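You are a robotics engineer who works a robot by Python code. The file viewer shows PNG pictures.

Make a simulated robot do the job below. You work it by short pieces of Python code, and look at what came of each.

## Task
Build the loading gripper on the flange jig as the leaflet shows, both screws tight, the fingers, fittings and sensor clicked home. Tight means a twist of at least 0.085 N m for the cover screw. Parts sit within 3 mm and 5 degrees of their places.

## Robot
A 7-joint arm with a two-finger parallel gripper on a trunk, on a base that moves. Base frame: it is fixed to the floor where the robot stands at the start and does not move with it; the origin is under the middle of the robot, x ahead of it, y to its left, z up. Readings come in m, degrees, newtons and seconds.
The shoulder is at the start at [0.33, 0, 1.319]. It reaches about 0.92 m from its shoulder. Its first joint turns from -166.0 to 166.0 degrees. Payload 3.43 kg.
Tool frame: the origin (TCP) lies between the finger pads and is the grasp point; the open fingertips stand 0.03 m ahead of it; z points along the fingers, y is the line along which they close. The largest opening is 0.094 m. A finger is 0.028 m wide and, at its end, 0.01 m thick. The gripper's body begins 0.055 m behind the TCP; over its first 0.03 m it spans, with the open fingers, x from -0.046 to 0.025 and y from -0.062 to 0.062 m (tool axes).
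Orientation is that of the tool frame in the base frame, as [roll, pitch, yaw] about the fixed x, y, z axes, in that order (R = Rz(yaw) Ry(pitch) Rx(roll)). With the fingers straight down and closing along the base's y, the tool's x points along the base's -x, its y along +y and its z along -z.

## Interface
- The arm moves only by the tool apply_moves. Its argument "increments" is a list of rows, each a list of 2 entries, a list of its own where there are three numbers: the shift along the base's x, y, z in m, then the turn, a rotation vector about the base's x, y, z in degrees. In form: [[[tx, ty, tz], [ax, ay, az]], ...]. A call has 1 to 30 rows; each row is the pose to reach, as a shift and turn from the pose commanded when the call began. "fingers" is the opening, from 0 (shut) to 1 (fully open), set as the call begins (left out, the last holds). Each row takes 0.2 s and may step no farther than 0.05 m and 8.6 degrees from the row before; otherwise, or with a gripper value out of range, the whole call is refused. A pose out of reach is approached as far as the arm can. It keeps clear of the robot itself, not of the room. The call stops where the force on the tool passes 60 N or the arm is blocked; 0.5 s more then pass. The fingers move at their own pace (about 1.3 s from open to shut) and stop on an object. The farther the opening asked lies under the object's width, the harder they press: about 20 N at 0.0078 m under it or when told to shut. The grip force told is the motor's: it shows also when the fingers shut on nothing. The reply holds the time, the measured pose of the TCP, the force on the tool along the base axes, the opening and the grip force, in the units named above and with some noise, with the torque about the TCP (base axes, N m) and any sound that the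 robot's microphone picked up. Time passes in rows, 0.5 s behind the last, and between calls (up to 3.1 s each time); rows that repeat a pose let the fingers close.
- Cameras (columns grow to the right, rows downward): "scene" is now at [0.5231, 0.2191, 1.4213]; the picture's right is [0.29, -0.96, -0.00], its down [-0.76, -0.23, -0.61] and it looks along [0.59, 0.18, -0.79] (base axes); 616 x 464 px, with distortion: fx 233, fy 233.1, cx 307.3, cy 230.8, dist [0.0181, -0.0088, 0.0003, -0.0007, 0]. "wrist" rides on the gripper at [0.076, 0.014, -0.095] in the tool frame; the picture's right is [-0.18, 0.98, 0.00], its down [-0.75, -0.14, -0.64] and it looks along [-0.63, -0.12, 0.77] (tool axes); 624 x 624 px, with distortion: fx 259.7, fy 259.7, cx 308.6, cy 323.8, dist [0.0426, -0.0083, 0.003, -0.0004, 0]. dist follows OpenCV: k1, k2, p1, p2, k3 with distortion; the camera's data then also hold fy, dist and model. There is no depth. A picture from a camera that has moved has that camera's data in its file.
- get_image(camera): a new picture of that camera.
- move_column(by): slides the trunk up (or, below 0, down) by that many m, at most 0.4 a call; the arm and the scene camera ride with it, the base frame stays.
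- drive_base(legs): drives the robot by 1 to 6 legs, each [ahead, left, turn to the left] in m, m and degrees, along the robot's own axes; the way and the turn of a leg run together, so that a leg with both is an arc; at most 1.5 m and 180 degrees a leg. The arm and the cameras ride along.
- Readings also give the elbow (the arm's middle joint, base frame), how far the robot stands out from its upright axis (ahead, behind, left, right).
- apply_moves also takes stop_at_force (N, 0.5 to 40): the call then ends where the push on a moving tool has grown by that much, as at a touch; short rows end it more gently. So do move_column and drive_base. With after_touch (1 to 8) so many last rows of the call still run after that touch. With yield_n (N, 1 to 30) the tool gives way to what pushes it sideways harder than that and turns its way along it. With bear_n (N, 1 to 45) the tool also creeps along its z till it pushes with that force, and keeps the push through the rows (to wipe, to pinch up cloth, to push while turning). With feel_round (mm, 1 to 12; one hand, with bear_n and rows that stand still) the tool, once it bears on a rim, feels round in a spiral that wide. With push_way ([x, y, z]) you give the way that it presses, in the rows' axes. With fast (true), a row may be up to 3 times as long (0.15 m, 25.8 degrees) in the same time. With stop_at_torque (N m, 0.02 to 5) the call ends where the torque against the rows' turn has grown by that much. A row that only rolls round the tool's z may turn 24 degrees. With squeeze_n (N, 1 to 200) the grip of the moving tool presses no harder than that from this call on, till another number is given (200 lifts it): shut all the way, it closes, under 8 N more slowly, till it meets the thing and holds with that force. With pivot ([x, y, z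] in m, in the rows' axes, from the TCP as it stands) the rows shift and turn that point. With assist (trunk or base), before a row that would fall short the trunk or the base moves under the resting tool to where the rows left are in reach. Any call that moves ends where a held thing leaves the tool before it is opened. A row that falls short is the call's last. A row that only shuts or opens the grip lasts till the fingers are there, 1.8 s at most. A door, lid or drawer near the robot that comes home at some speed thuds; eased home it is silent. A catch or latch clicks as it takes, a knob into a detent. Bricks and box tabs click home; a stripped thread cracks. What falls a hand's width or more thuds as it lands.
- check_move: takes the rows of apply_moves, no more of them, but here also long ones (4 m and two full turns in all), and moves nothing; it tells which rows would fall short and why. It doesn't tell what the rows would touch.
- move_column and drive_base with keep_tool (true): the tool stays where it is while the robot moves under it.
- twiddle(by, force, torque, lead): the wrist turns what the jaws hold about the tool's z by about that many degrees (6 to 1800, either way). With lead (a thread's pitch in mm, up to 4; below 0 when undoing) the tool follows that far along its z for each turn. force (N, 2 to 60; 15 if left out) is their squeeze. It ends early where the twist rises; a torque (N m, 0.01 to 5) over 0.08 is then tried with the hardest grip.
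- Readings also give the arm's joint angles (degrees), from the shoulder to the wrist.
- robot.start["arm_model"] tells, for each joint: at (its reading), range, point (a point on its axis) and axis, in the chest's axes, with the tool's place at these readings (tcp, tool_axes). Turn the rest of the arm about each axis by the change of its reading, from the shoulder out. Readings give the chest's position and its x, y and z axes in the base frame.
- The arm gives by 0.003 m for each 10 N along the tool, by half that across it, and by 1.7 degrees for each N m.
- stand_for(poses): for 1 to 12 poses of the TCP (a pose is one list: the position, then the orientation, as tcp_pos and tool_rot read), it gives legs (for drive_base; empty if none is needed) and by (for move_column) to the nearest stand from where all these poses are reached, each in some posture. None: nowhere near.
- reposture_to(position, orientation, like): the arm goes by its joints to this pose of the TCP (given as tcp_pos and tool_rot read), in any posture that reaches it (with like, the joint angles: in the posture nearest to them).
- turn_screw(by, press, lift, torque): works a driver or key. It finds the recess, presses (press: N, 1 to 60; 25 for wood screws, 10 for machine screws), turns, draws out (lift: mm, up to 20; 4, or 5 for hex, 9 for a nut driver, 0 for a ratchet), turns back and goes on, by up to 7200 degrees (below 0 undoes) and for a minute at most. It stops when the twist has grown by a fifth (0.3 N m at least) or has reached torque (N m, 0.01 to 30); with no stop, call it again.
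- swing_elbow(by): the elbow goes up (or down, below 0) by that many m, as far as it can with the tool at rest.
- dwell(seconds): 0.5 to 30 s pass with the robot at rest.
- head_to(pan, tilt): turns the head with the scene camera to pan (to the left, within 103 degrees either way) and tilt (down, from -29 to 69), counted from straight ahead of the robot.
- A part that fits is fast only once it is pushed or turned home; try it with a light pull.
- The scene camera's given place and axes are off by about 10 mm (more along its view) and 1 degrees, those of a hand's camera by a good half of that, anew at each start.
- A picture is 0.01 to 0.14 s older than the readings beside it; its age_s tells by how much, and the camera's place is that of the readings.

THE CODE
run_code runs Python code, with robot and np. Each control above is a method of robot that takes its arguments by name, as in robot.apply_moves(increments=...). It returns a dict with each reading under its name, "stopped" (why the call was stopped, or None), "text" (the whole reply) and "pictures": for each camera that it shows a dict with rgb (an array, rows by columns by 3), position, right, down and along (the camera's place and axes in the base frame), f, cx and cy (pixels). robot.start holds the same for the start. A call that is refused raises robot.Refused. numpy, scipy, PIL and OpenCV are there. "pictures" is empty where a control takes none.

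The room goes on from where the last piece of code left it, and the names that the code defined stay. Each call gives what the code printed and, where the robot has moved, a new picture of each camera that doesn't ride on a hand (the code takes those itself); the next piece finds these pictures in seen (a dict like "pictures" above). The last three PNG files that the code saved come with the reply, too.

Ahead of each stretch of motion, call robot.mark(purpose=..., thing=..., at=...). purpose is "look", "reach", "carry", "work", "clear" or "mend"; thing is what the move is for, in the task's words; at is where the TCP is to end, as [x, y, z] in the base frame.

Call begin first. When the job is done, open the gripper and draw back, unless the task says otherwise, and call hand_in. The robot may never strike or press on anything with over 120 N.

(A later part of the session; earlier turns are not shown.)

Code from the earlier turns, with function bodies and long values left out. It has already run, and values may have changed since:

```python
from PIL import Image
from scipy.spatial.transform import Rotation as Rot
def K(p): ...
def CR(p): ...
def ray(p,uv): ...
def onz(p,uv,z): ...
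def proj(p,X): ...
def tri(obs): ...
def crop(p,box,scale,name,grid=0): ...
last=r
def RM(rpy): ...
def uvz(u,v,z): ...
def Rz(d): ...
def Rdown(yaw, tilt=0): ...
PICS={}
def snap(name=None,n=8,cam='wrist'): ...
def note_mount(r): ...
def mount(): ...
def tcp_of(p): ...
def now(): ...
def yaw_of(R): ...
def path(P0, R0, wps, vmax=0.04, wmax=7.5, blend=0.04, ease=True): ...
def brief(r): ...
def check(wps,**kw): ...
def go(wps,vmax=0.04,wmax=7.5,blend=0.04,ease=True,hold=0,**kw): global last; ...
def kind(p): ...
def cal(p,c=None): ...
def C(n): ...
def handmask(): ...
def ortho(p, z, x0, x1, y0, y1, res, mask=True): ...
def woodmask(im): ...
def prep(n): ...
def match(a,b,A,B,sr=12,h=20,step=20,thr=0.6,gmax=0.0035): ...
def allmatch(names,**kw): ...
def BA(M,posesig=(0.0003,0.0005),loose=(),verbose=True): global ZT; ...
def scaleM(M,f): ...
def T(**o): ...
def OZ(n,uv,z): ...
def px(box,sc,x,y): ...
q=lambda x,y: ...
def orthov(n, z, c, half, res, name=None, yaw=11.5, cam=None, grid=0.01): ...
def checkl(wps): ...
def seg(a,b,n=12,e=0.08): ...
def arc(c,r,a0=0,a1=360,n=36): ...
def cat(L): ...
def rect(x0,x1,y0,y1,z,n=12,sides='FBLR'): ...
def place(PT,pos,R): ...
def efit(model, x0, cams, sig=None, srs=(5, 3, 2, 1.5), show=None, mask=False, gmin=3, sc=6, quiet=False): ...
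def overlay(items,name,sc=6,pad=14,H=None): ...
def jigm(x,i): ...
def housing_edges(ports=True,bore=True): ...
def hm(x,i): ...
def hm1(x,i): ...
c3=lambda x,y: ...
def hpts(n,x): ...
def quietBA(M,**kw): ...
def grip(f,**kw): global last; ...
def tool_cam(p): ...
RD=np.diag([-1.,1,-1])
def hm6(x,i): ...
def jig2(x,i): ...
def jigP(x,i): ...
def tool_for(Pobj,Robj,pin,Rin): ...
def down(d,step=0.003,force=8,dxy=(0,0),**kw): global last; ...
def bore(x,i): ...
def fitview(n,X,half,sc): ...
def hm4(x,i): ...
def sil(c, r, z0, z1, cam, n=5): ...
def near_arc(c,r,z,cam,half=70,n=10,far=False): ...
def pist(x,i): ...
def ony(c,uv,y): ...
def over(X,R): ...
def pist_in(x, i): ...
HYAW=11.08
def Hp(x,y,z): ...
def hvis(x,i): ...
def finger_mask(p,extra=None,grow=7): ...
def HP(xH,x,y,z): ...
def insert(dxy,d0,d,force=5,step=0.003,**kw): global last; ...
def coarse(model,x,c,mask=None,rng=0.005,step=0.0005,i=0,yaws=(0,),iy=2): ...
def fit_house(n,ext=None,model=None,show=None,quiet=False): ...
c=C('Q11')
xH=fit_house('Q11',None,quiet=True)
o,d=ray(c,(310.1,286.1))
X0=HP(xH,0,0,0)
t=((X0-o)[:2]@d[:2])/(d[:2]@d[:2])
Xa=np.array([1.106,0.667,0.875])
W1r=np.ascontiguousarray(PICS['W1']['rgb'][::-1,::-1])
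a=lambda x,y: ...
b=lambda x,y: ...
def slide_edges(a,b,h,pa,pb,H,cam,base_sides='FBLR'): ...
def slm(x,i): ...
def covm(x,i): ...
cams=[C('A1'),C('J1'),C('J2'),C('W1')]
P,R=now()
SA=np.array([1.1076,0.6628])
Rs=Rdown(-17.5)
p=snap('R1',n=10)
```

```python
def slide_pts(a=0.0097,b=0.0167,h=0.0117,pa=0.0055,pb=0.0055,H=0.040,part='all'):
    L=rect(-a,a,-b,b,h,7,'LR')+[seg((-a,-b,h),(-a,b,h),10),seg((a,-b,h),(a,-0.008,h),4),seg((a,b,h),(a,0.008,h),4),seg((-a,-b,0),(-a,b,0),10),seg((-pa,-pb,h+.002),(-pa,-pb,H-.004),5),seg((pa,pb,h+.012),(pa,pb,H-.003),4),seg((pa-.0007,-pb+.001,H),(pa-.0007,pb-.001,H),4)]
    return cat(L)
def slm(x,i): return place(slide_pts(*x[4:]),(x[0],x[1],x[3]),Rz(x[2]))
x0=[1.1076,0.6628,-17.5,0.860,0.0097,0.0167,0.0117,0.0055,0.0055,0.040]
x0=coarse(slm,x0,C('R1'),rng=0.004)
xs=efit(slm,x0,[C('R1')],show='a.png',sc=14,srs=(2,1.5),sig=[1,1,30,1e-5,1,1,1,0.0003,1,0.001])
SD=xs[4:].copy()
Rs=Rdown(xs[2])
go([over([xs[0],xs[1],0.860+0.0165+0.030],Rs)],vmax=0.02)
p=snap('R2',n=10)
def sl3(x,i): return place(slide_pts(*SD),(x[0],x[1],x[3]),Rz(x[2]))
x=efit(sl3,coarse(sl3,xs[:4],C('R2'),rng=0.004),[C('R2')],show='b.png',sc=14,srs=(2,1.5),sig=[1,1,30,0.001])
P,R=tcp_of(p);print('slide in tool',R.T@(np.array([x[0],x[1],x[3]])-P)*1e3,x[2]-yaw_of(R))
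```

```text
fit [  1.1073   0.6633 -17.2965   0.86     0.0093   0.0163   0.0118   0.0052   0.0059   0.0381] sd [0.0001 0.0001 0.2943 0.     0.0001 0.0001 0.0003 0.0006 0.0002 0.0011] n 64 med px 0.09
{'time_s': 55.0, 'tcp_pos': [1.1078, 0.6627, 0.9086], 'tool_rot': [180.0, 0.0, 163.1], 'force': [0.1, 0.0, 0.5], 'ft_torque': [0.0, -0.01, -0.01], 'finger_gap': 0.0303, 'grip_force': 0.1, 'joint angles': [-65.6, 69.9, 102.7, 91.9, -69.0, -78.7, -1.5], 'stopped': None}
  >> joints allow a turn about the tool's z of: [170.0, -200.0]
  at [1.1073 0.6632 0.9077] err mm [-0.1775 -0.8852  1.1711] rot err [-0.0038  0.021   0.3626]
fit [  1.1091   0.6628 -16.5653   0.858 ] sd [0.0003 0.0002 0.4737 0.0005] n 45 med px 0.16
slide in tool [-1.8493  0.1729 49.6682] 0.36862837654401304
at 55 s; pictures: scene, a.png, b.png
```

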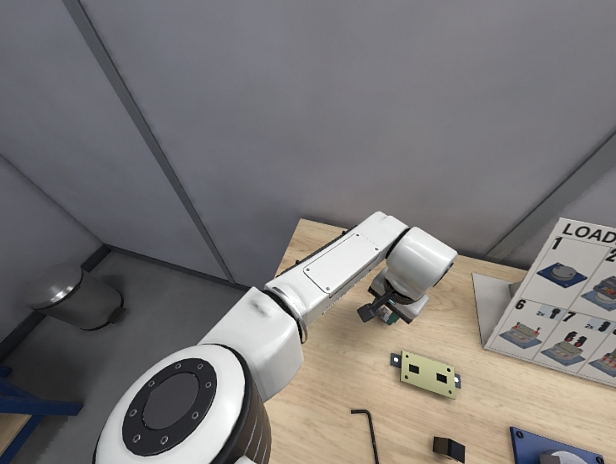

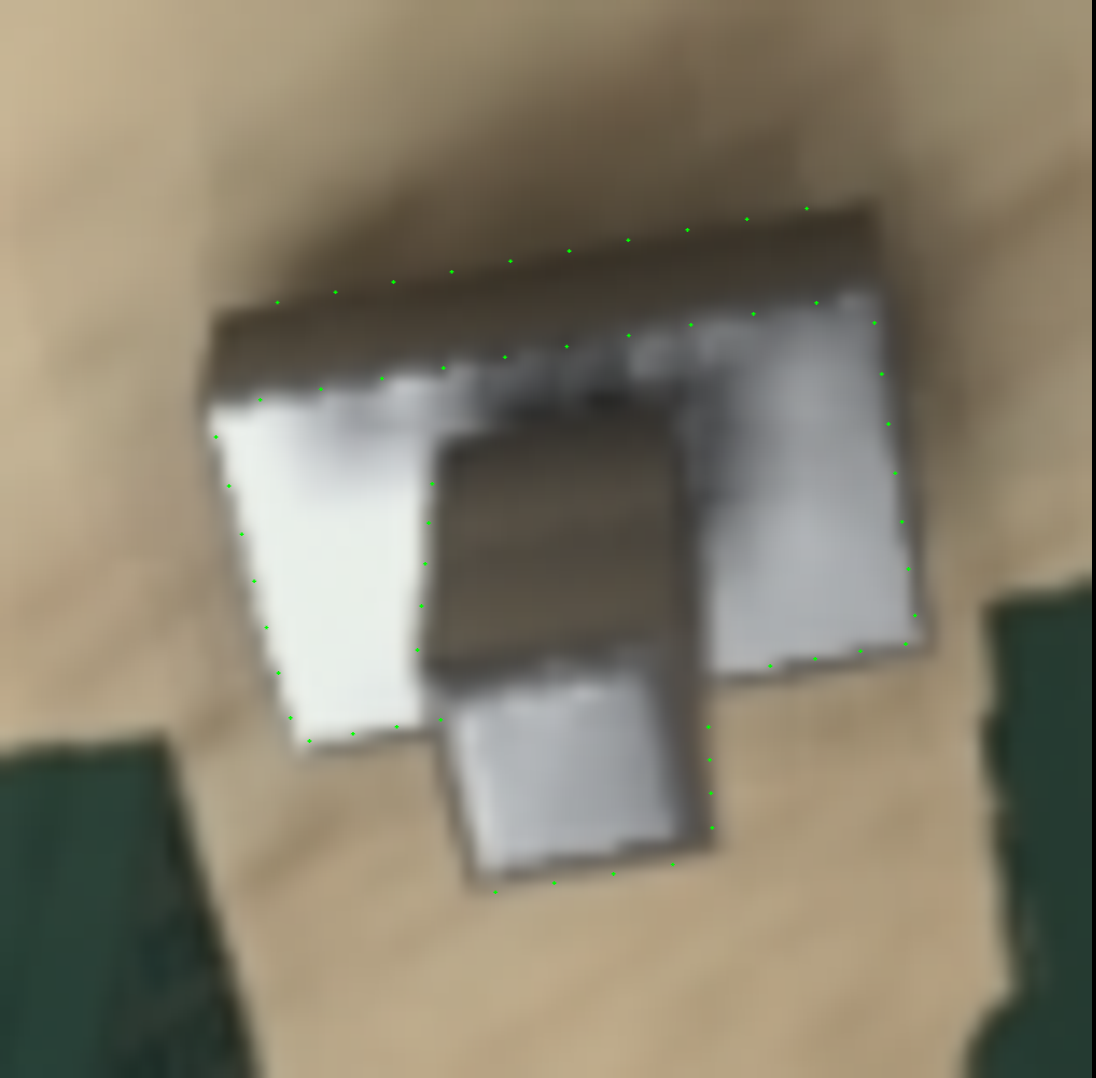

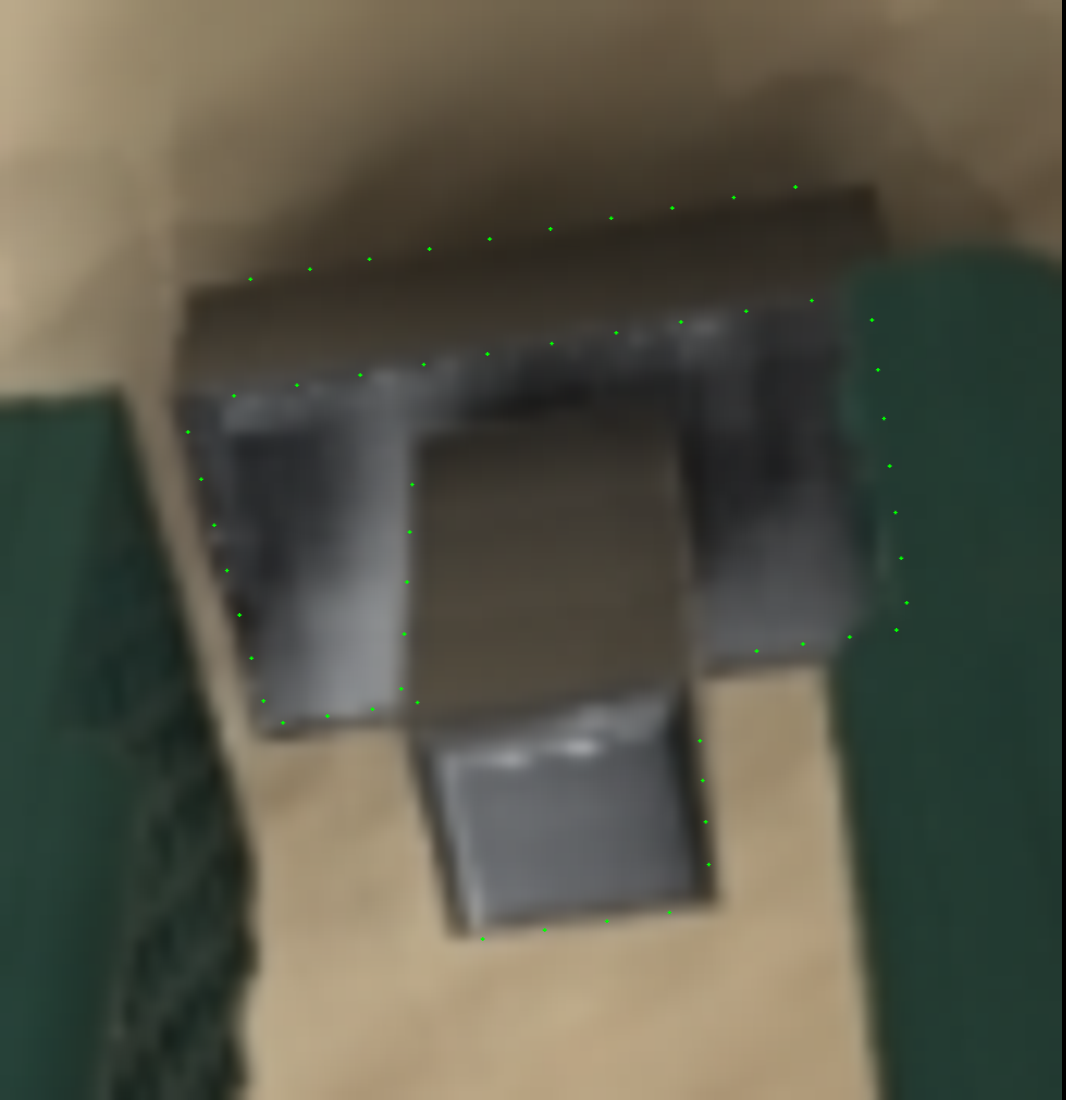

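```python
zs=[last['tcp_pos'][2],now()[0][2]]
grip(0.0);zs+=[last['tcp_pos'][2],now()[0][2]];print(zs)
zin=np.mean(zs)-0.8603
p=snap('R3',n=10);crop(p,(250,220,370,340),8,'a.png',20)
def slide_in(x,i):
    a,b,h,pa,pb,H=SD
    L=[seg((-a,-.012,0),(-a,.012,0),12),seg((-a,-.007,h),(-a,.005,h),6),seg((pa-.0007,-pb+.002,H),(pa-.0007,pb-.004,H),4)]
    return place(cat(L),x[:3],RD@Rz(x[3]))
xin=efit(slide_in,[-0.0007,-0.0009,zin,0],[tool_cam(p)],sig=[1,1e-5,1e-5,0.3],srs=(2,1.5),show='b.png',sc=14)
```

```text
{'time_s': 55.9, 'tcp_pos': [1.108, 0.6629, 0.9082], 'tool_rot': [180.0, 0.0, 163.1], 'force': [-0.8, 0.0, -0.2], 'ft_torque': [-0.01, 0.01, -0.03], 'finger_gap': 0.0115, 'grip_force': 20.4, 'joint angles': [-65.6, 69.8, 102.7, 91.8, -69.0, -78.7, -1.5], 'stopped': None}
  >> mean force: [-0.03, 0.01, -0.07]
  >> joints allow a turn about the tool's z of: [170.0, -200.0]
[0.9086, np.float64(0.9076711129116013), 0.9082, np.float64(0.9072688914654464)]
fit [-0.001  -0.0009  0.0476 -0.1134] sd [0.0001 0.     0.     0.3081] n 23 med px 0.15
at 56 s; pictures: scene, a.png, b.png
```

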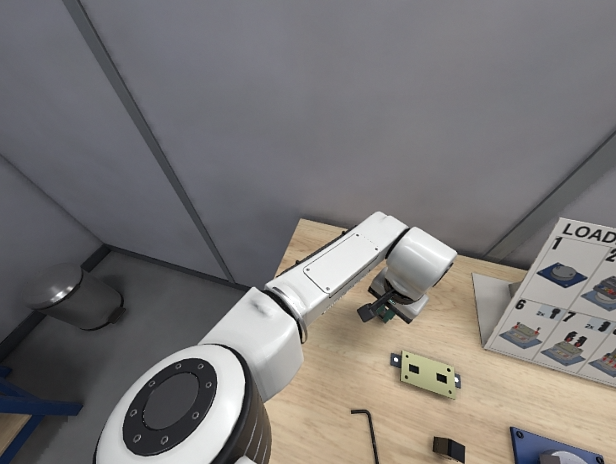

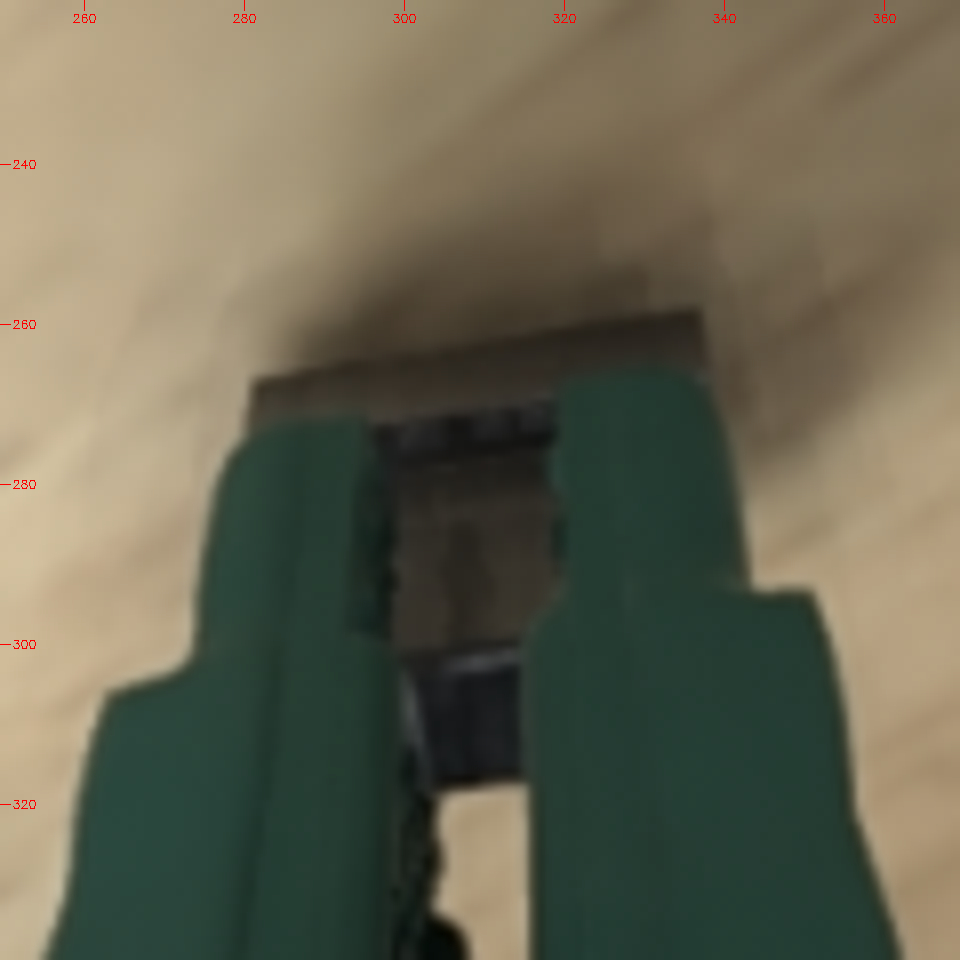

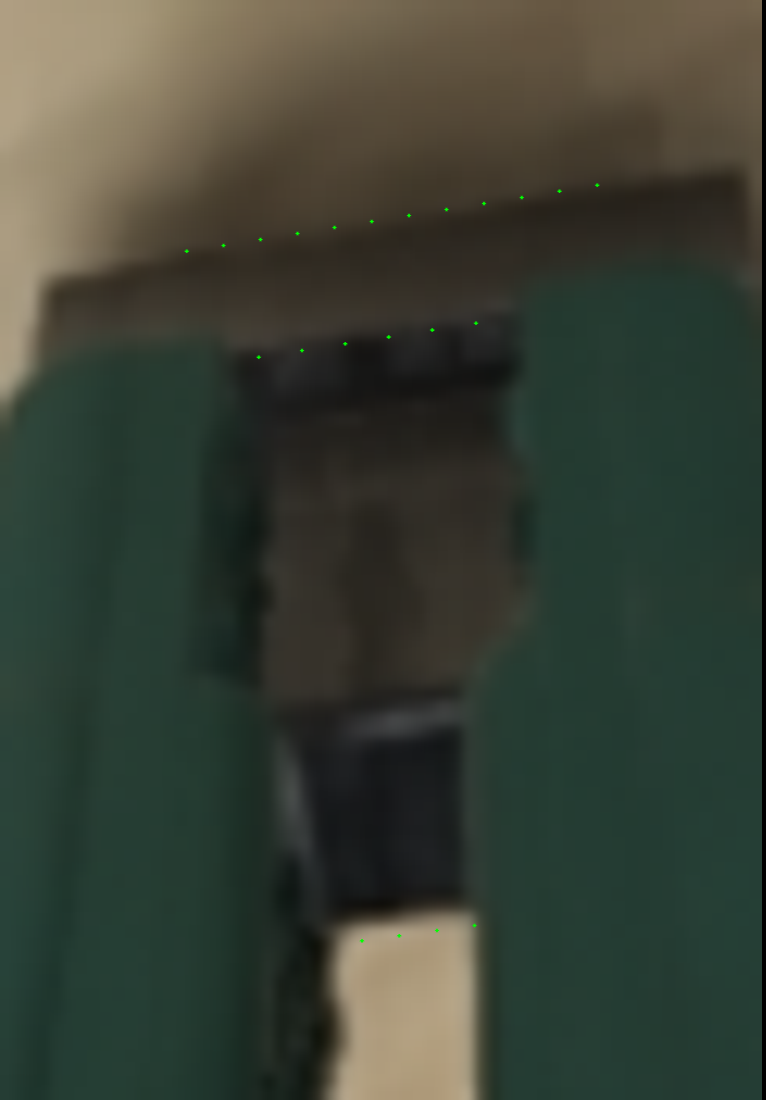

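```python
def go(wps,vmax=0.04,wmax=7.5,blend=0.04,ease=True,hold=0,avg=False,**kw):
    global last
    P0,R0=now()
    if avg: P0=(P0+np.array(last['tcp_pos']))/2
    rows=path(P0,R0,wps,vmax,wmax,blend,ease);rows+=[rows[-1]]*hold
    assert len(rows)<=30,len(rows)
    last=robot.apply_moves(increments=rows,**kw);brief(last)
    P,R=now();print('  at',P,'err mm',(P-np.array(wps[-1][0]))*1000,'rot err',Rot.from_matrix(R@wps[-1][1].T).as_rotvec(degrees=True))
    return last
pin=xin[:3].copy();P,R=now();Rj=Rdown(HYAW)
T1=Hp(0,0.026,0.042+0.007)-Rj@pin
robot.mark(purpose='carry',thing='first slide',at=(T1-[0,0,0.019]).tolist())
go([(P+[0,-0.003,0.085],R),(T1+[0.012,0.03,0.025],Rj),(T1,Rj)],blend=0.06,avg=True)
p=snap('R4',n=10)
ext=np.array([pin+[sx*0.01,sy*0.017,-z] for sx in(-1,1) for sy in(-1,1) for z in(0,0.04)])
xH=fit_house('R4',ext,show='a.png')
def rel(n,xH,pin,tgt):
    P,R=tcp_of(PICS[n]);d=P+R@pin-HP(xH,*tgt);print('part - place, base mm',d*1e3,' housing axes',Rz(xH[2]).T@d*1e3,' yaw',yaw_of(R)-xH[2],'lean',R[:2,2]*57.3);return d
rel('R4',xH,pin,(0,0.026,0.042))
efit(slide_in,xin,[tool_cam(p)],sig=[1,1e-5,1e-5,0.3],srs=(2,1.5))
```

```text
{'time_s': 58.9, 'tcp_pos': [0.9756, 0.3392, 0.9875], 'tool_rot': [180.0, 0.0, -169.4], 'force': [-0.3, 0.5, -0.5], 'ft_torque': [-0.01, 0.02, -0.02], 'finger_gap': 0.0115, 'grip_force': 19.7, 'joint angles': [-32.3, 63.8, 98.8, 127.5, -63.9, -99.3, -93.6], 'stopped': None}
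  >> joints allow a turn about the tool's z of: [280.0, -90.0]
  at [0.9738 0.339  0.9874] err mm [-1.2179 -2.1821  0.7413] rot err [-0.0077  0.1609 -0.4234]
fit [ 0.9816  0.3159 11.05    0.8896] sd [0.0001 0.0001 0.0754 0.0002] n 117 med px 0.22
part - place, base mm [-1.7879 -3.1233  8.1598]  housing axes [-2.3534 -2.7227  8.1598]  yaw -0.39340008527605974 lean [-0.1609 -0.0071]
fit [-0.0013 -0.0009  0.0476  0.0269] sd [0.0001 0.     0.     0.3299] n 22 med px 0.05
at 59 s; pictures: scene, a.png
```

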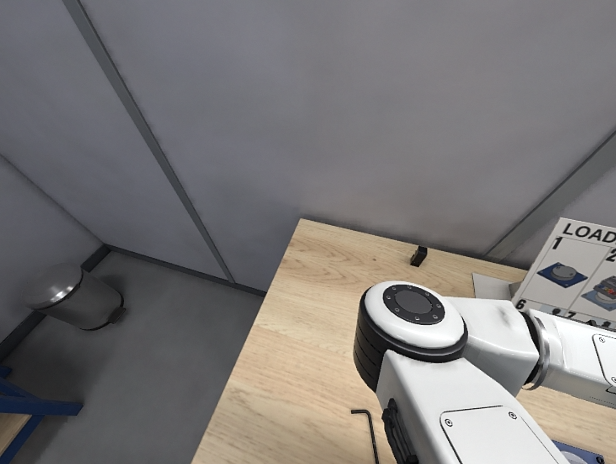

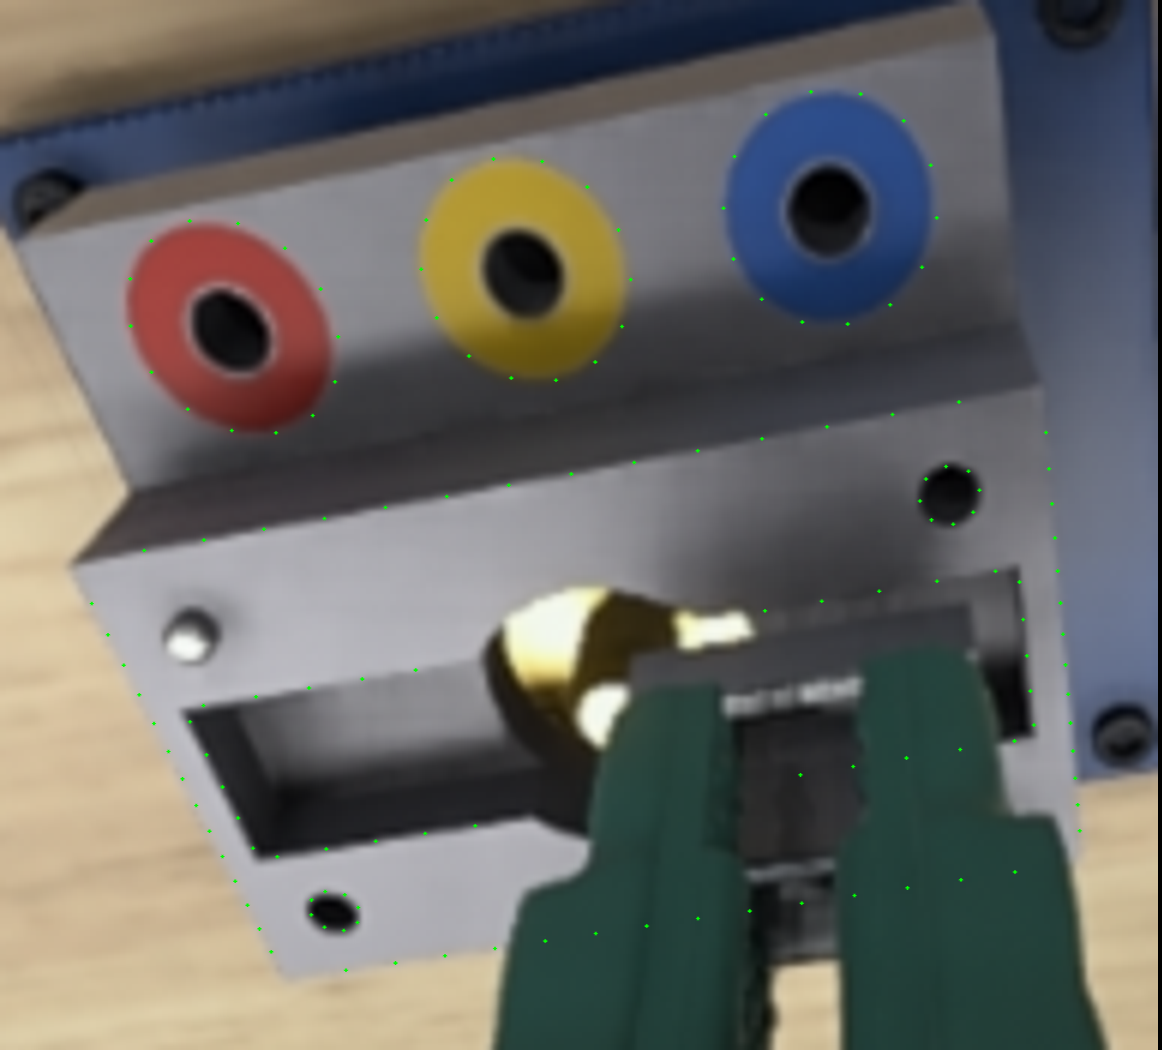

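```python
def housing_edges(ports=True,bore=True):
    L=rect(-.0281,.0281,-.0501,.0501,.042,14)+[arc((-.019,.04,.042),.003,n=8),arc((.019,-.04,.042),.003,n=8)]
    L+=[seg((sx*.0101,sy*.017,.042),(sx*.0101,sy*.046,.042),5) for sx in(-1,1) for sy in(-1,1)]+[seg((-.0101,sy*.046,.042),(.0101,sy*.046,.042),5) for sy in(-1,1)]
    if ports: L+=[arc((-.042,y,.022),.0104,n=14) for y in(-.032,0,.032)]
    return cat(L)
def nudge(d,Rt=None,pin=np.zeros(3),n=2,**kw):
    # shift the held point by d and bring the tool to Rt
    global last
    P0,R0=now();rv=np.zeros(3) if Rt is None else Rot.from_matrix(Rt@R0.T).as_rotvec(degrees=True)
    dd=np.array(d)+(0 if Rt is None else (R0-Rt)@pin)
    w=[1] if n==1 else np.linspace(0,1,n+1)[1:]**0.7
    last=robot.apply_moves(increments=[[(dd*t).tolist(),(rv*t).tolist()] for t in w],**kw);brief(last);return last
pin=np.array([-0.0011,-0.0009,0.0476])
xH=fit_house('R4',ext);d=rel('R4',xH,pin,(0,0.026,0.042))
nudge(-d+[0,0,0.002],Rdown(xH[2]),pin)
p=snap('R5',n=10);xH=fit_house('R5',ext);d=rel('R5',xH,pin,(0,0.026,0.042))
crop(p,(240,220,380,340),8,'a.png',20)
```

```text
fit [ 0.9816  0.3158 11.1906  0.8898] sd [0.0001 0.0001 0.0577 0.0001] n 122 med px 0.11
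part - place, base mm [-1.6383 -2.9989  8.0135]  housing axes [-2.1892 -2.624   8.0135]  yaw -0.534075183247321 lean [-0.1609 -0.0071]
{'time_s': 59.7, 'tcp_pos': [0.9774, 0.3429, 0.9824], 'tool_rot': [-180.0, 0.0, -168.9], 'force': [0.0, -0.4, -0.6], 'ft_torque': [-0.04, 0.03, -0.01], 'finger_gap': 0.0115, 'grip_force': 20.0, 'joint angles': [-33.4, 63.6, 99.6, 127.0, -63.2, -98.6, -92.8], 'stopped': None}
  >> joints allow a turn about the tool's z of: [280.0, -90.0]
fit [ 0.9823  0.3162 11.1753  0.8894] sd [0.0001 0.0001 0.0574 0.0001] n 115 med px 0.11
part - place, base mm [0.8576 0.539  1.8601]  housing axes [0.9458 0.3626 1.8601]  yaw 0.004236595383162012 lean [-0.0735 -0.0067]
at 60 s; pictures: scene, a.png
```

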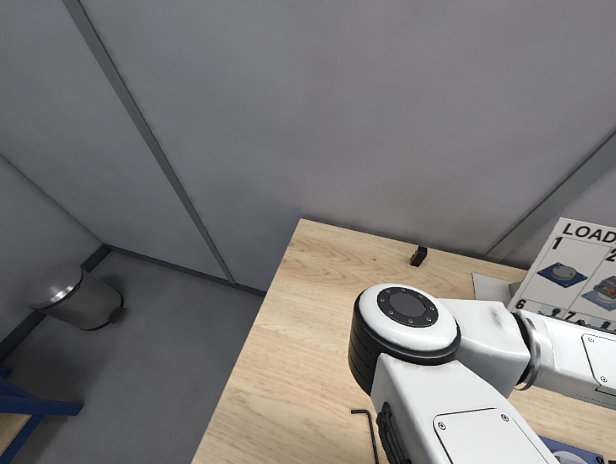

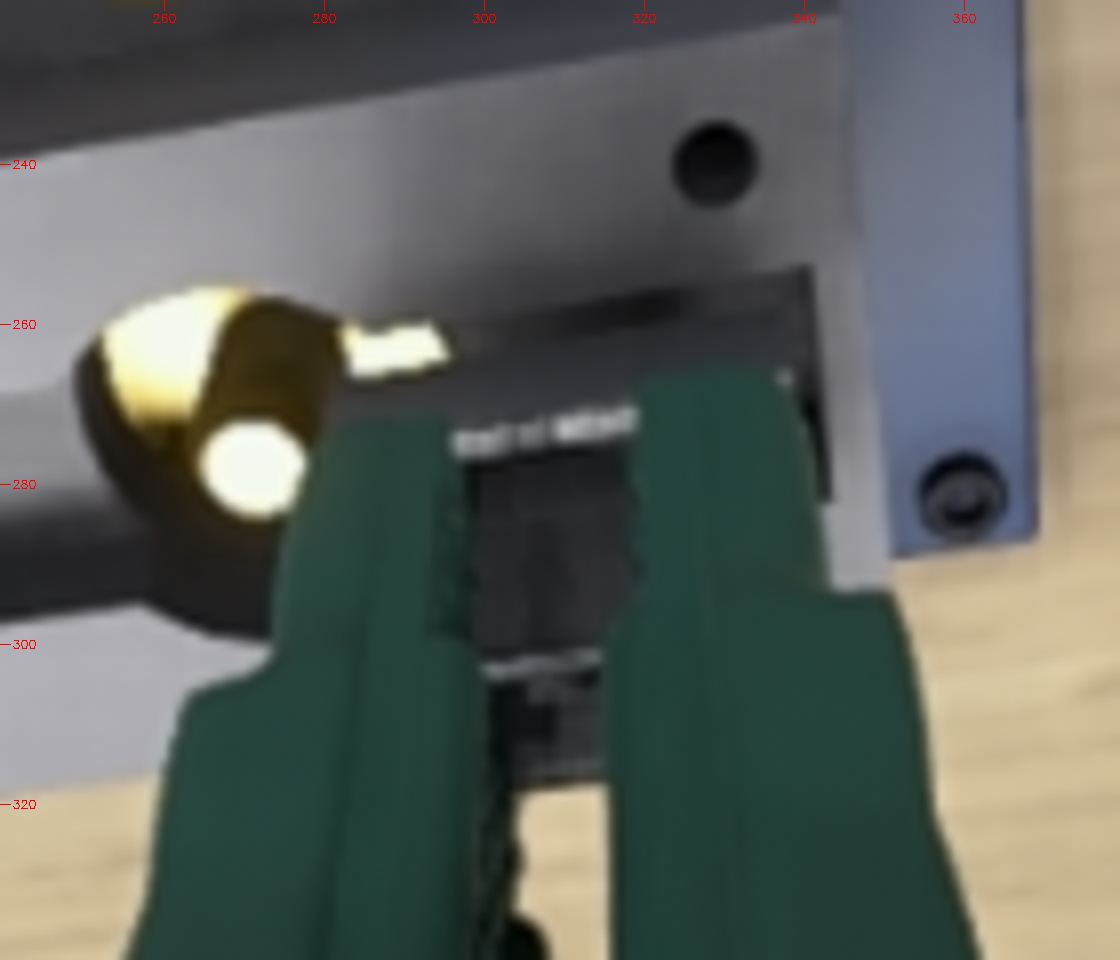

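```python
insert((-d[0]*0.9,-d[1]*0.9),0.0007,0.016,force=4)
p=snap('R6',n=10);xH=fit_house('R6',ext);d=rel('R6',xH,pin,(0,0.026,0.030))
crop(p,(240,220,380,340),8,'a.png',20)
```

```text
{'time_s': 61.8, 'tcp_pos': [0.9764, 0.3439, 0.9673], 'tool_rot': [179.9, -0.1, -168.9], 'force': [-1.1, -0.6, 0.7], 'ft_torque': [-0.07, 0.01, 0.0], 'finger_gap': 0.0115, 'grip_force': 19.9, 'joint angles': [-34.1, 62.6, 101.5, 126.2, -61.4, -97.5, -92.0], 'stopped': "stopped in row 7: the force on the tool changed by as much as was asked; the commanded pose now lies on the row's line, as far along as the tool got"}
  >> joints allow a turn about the tool's z of: [290.0, -90.0]
  >> stopped in row 7: the force on the tool changed by as much as was asked; the commanded pose now lies on the row's line, as far along as the tool got
  moved mm [ -1.1821   0.5695 -14.3328] at [0.9757 0.3435 0.9666]
fit [ 0.982   0.316  11.0448  0.889 ] sd [0.0001 0.0001 0.0612 0.0001] n 111 med px 0.12
part - place, base mm [-0.2707  1.2949 -0.0684]  housing axes [-0.0176  1.3228 -0.0684]  yaw 0.01980658034763394 lean [-0.2464  0.0085]
at 62 s; pictures: scene, a.png
```

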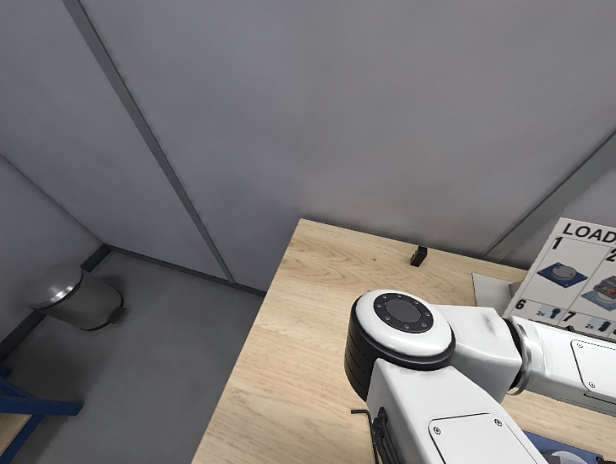

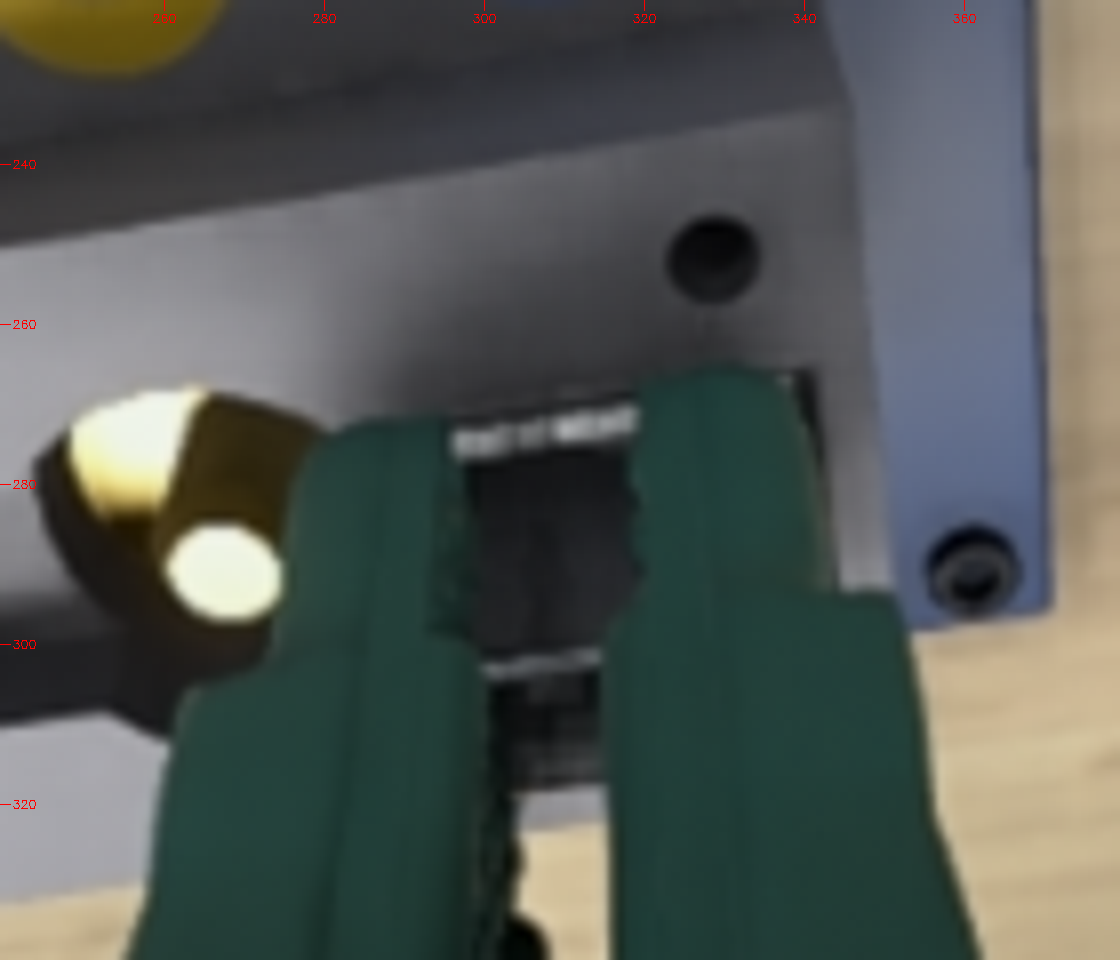

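```python
nudge(Rz(HYAW)@np.array([0,-0.0014,0.0002]),n=1)
p=snap('R7',n=8);xH=fit_house('R7',ext,quiet=True);d=rel('R7',xH,pin,(0,0.026,0.030))
P,R=now()
robot.mark(purpose='clear',thing='first slide',at=(P+[0,0,0.035]).tolist())
grip(0.27)
p=snap('R8',n=8);crop(p,(240,220,380,340),8,'a.png',20)
Xb=np.array([0.853,0.444,0.875])
Image.fromarray(np.hstack([fitview('S0',Xb,15,20),fitview('P4',Xb,50,6),fitview('P5',Xb,50,6)])).save('b.png')
orthov('S0',0.872,Xb,0.04,0.0001,'c.png',yaw=0)
```

```text
{'time_s': 62.2, 'tcp_pos': [0.9749, 0.3422, 0.9683], 'tool_rot': [179.9, 0.0, -168.9], 'force': [-1.0, 0.2, -1.1], 'ft_torque': [0.05, -0.01, 0.03], 'finger_gap': 0.0115, 'grip_force': 20.3, 'joint angles': [-33.9, 62.5, 101.4, 126.2, -61.4, -97.6, -92.2], 'stopped': None}
  >> joints allow a turn about the tool's z of: [290.0, -90.0]
part - place, base mm [-0.404  -0.0126  0.2658]  housing axes [-0.3988  0.0659  0.2658]  yaw 0.029829157451050747 lean [-0.0917 -0.0337]
{'time_s': 63.0, 'tcp_pos': [0.9749, 0.3417, 0.9681], 'tool_rot': [-180.0, 0.0, -168.6], 'force': [-0.5, 0.0, -0.2], 'ft_torque': [0.0, -0.04, -0.06], 'finger_gap': 0.0254, 'grip_force': 0.1, 'joint angles': [-33.8, 62.4, 101.3, 126.4, -61.3, -97.8, -92.7], 'stopped': None}
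  >> mean force: [0.32, -0.08, -0.37]
  >> joints allow a turn about the tool's z of: [290.0, -90.0]
S0 box 248 233 scale 20
P4 box -85 -124 scale 6
P5 box -6 -95 scale 6
at 63 s; pictures: scene, a.png, b.png, c.png
```

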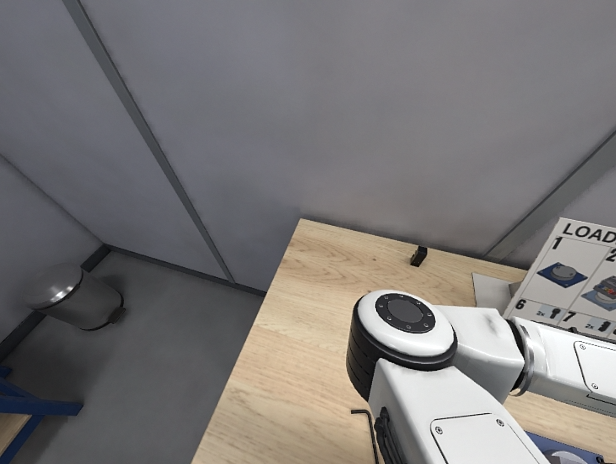

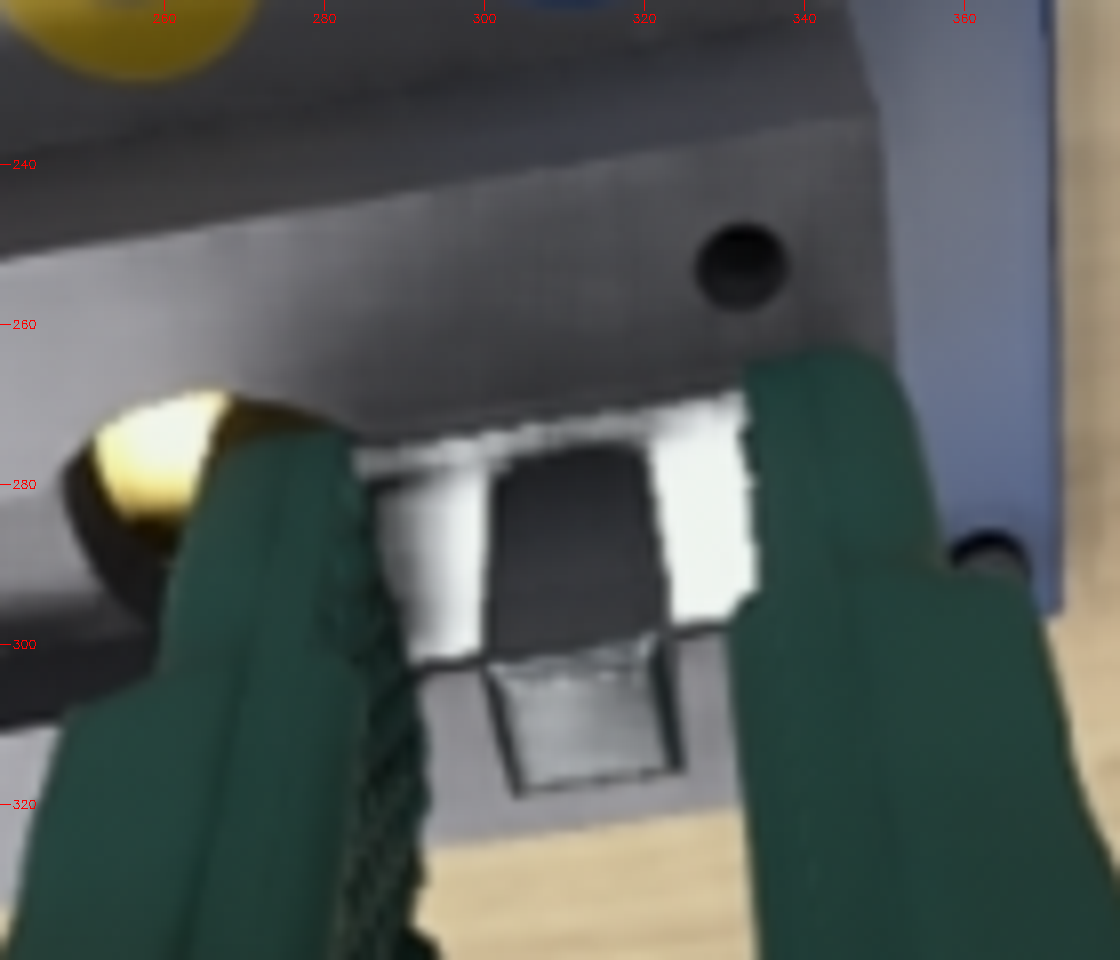

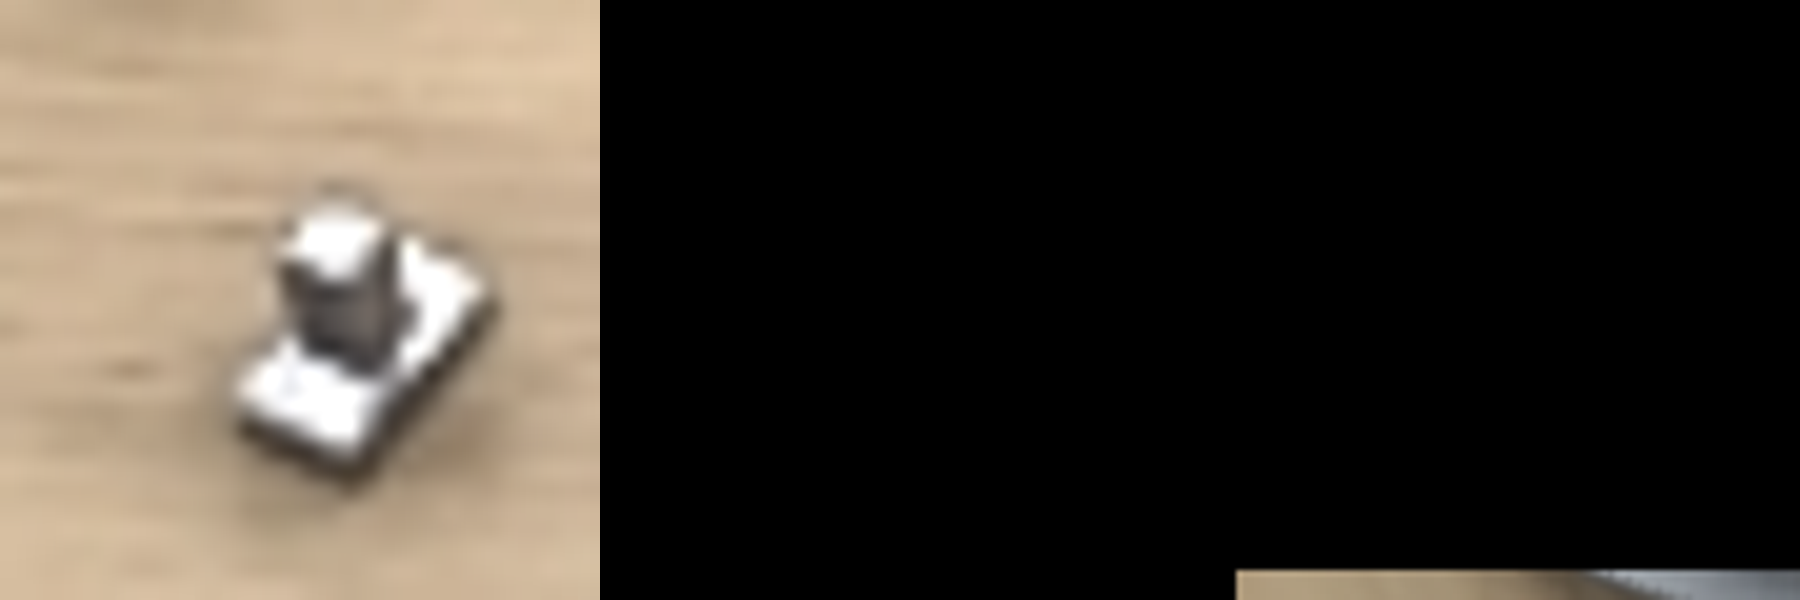

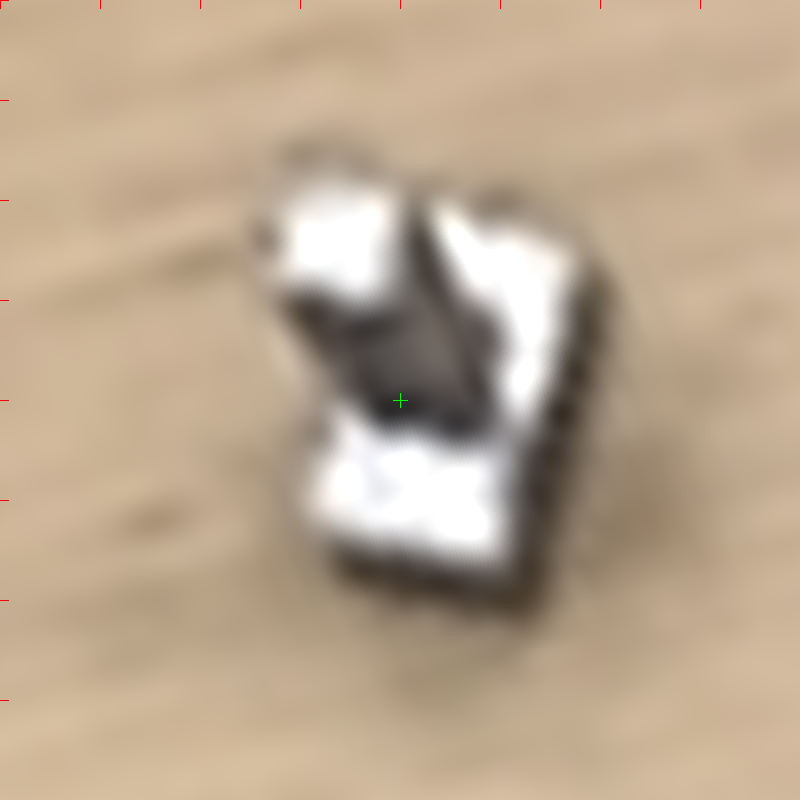

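```python
SB=np.array([0.8545,0.4395]);Rs=Rdown(-13);P,R=now()
wps=[(P+[0,0,0.04],R),(np.array([0.875,0.42,0.99]),Rs),over([*SB,0.945],Rs)]
check(wps+[over([*SB,0.906],Rs)],blend=0.05)
checkl([wps[0],wps[1],over([*SB,0.906],Rs),over([*SB,0.99],Rs),(Hp(0,-0.026,0.12),Rdown(-79))])
```

```text
8 every row is in reach
would fall short: row 4, 5 (row 4: joint 4 at its end (1 is at the shoulder); short by 0.033 m and 0.0 degrees; another posture of the arm reaches the last pose; with assist the robot looks for a place from which the rows are in reach)
at 63 s; pictures: scene
```

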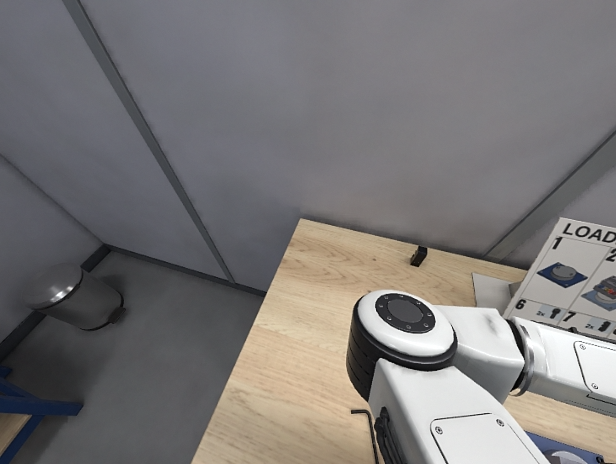

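```python
P,R=now()
wps=[(P+[0,0,0.036],R),(np.array([0.91,0.385,0.992]),Rdown(-3)),over([*SB,0.94],Rs)]
checkl(wps+[over([*SB,0.906],Rs),over([*SB,0.94],Rs),(np.array([0.89,0.37,0.985]),Rdown(-40)),(np.array([0.96,0.295,1.003]),Rdown(-75)),(Hp(0,-0.026,0.095),Rdown(-79))])
robot.mark(purpose='reach',thing='second slide',at=[*SB,0.907])
go(wps,blend=0.04,vmax=0.03,fingers=0.32,avg=True)
p=snap('T1',n=10)
crop(p,(220,180,400,340),6,'a.png',20)
```

```text
every row is in reach
{'time_s': 65.2, 'tcp_pos': [0.8543, 0.4401, 0.9387], 'tool_rot': [-179.9, 0.3, 167.1], 'force': [-0.3, 1.2, 0.4], 'ft_torque': [-0.01, -0.02, -0.01], 'finger_gap': 0.0305, 'grip_force': 0.0, 'joint angles': [-53.5, 73.5, 126.6, 145.7, -50.4, -84.8, -74.5], 'stopped': None}
  >> joints allow a turn about the tool's z of: [290.0, -130.0]
  at [0.8549 0.4417 0.9395] err mm [ 0.1985  1.4059 -0.5154] rot err [-0.2396 -0.2105  0.1857]
at 65 s; pictures: scene, a.png
```

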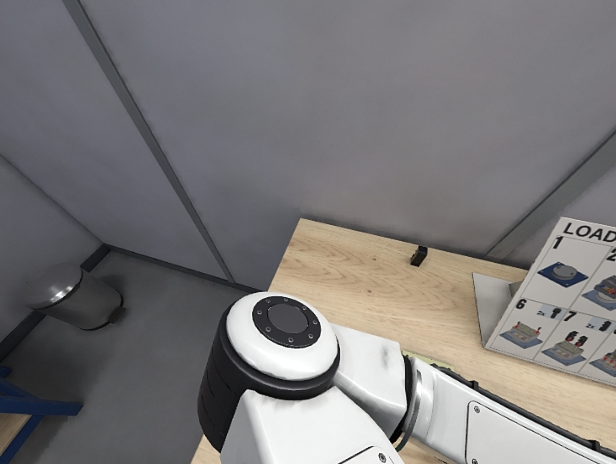

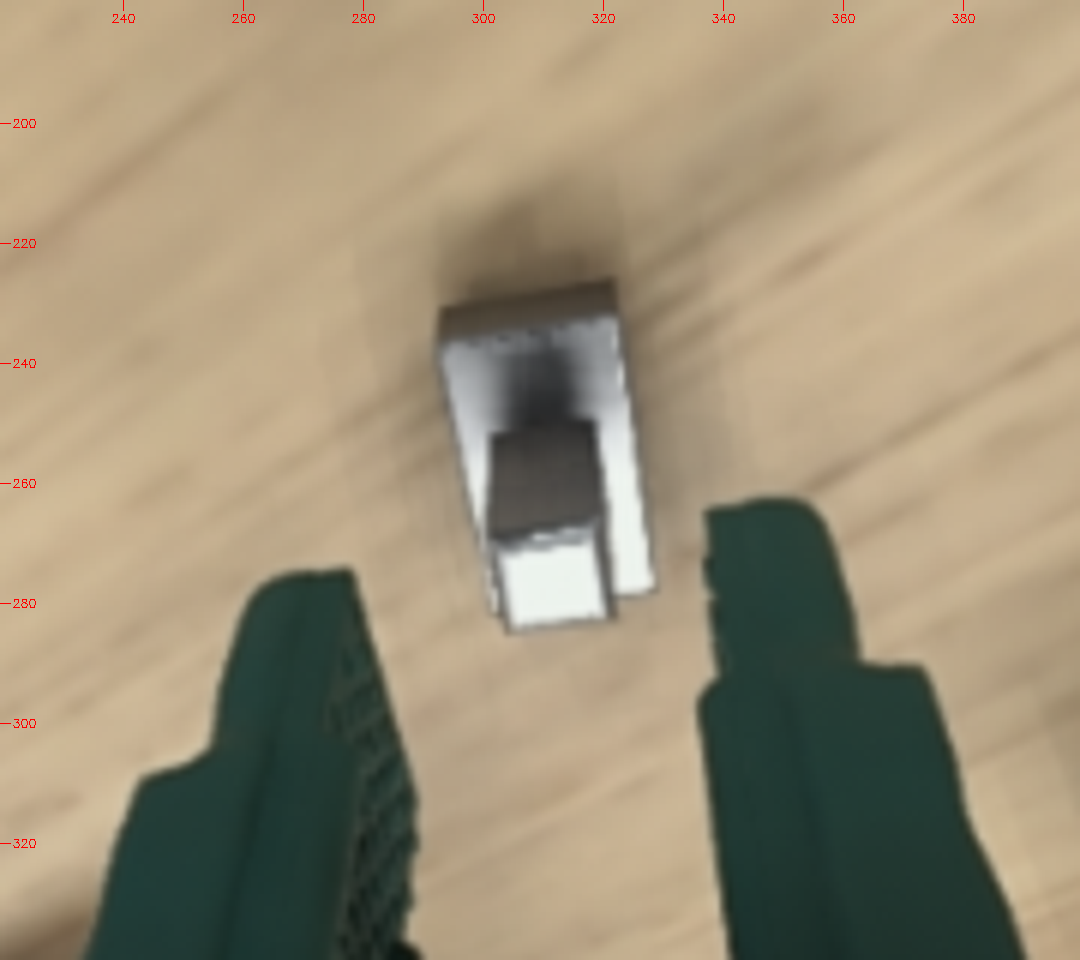

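```python
def slideB_pts():
    a,b,h,pa,pb,H=0.0163,0.0093,0.0118,0.0058,0.0058,0.0375
    return cat([seg((-a,-b,h),(0.004,-b,h),8),seg((-a,b,h),(a,b,h),10),seg((-a,-b,h),(-a,b,h),8),seg((-a,-b,0),(-a,b,0),8),seg((a,b,h),(a,0.006,h),3),seg((-pa,-pb,h+.002),(-pa,-pb,H-.004),5)])
def slB(x,i): return place(slideB_pts(),(x[0],x[1],x[3]),Rz(x[2]))
x=efit(slB,coarse(slB,[*SB,-13,0.86],C('T1'),rng=0.004,yaws=(-3,0,3)),[C('T1')],show='a.png',sc=12,srs=(2,1.5),sig=[1,1,30,1e-5])
Rs=Rdown(x[2])
go([over([x[0],x[1],0.9068],Rs)],vmax=0.02)
p=snap('T2',n=10)
x=efit(slB,coarse(slB,x,C('T2'),rng=0.004),[C('T2')],show='b.png',sc=12,srs=(2,1.5),sig=[1,1,30,1e-5])
P,R=tcp_of(p);print('slide in tool',R.T@(np.array([x[0],x[1],x[3]])-P)*1e3,x[2]-yaw_of(R))
```

```text
fit [  0.854    0.4413 -13.0983   0.86  ] sd [0.0001 0.0001 0.4352 0.    ] n 45 med px 0.19
{'time_s': 66.2, 'tcp_pos': [0.8573, 0.4404, 0.9072], 'tool_rot': [-179.9, 0.2, 166.7], 'force': [0.1, 0.9, 0.1], 'ft_torque': [0.05, 0.0, 0.02], 'finger_gap': 0.0305, 'grip_force': 0.1, 'joint angles': [-53.8, 71.6, 131.1, 141.7, -46.0, -81.9, -72.6], 'stopped': None}
  >> joints allow a turn about the tool's z of: [280.0, -160.0]
  at [0.8549 0.4408 0.9071] err mm [ 0.7568 -1.219   0.2897] rot err [-0.1326 -0.1801 -0.1465]
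fit [  0.8543   0.4401 -13.0673   0.86  ] sd [0.0001 0.0001 0.4183 0.    ] n 46 med px 0.26
slide in tool [ 0.6091 -0.7899 47.0881] 0.17771775318355765
at 66 s; pictures: scene, a.png, b.png
```

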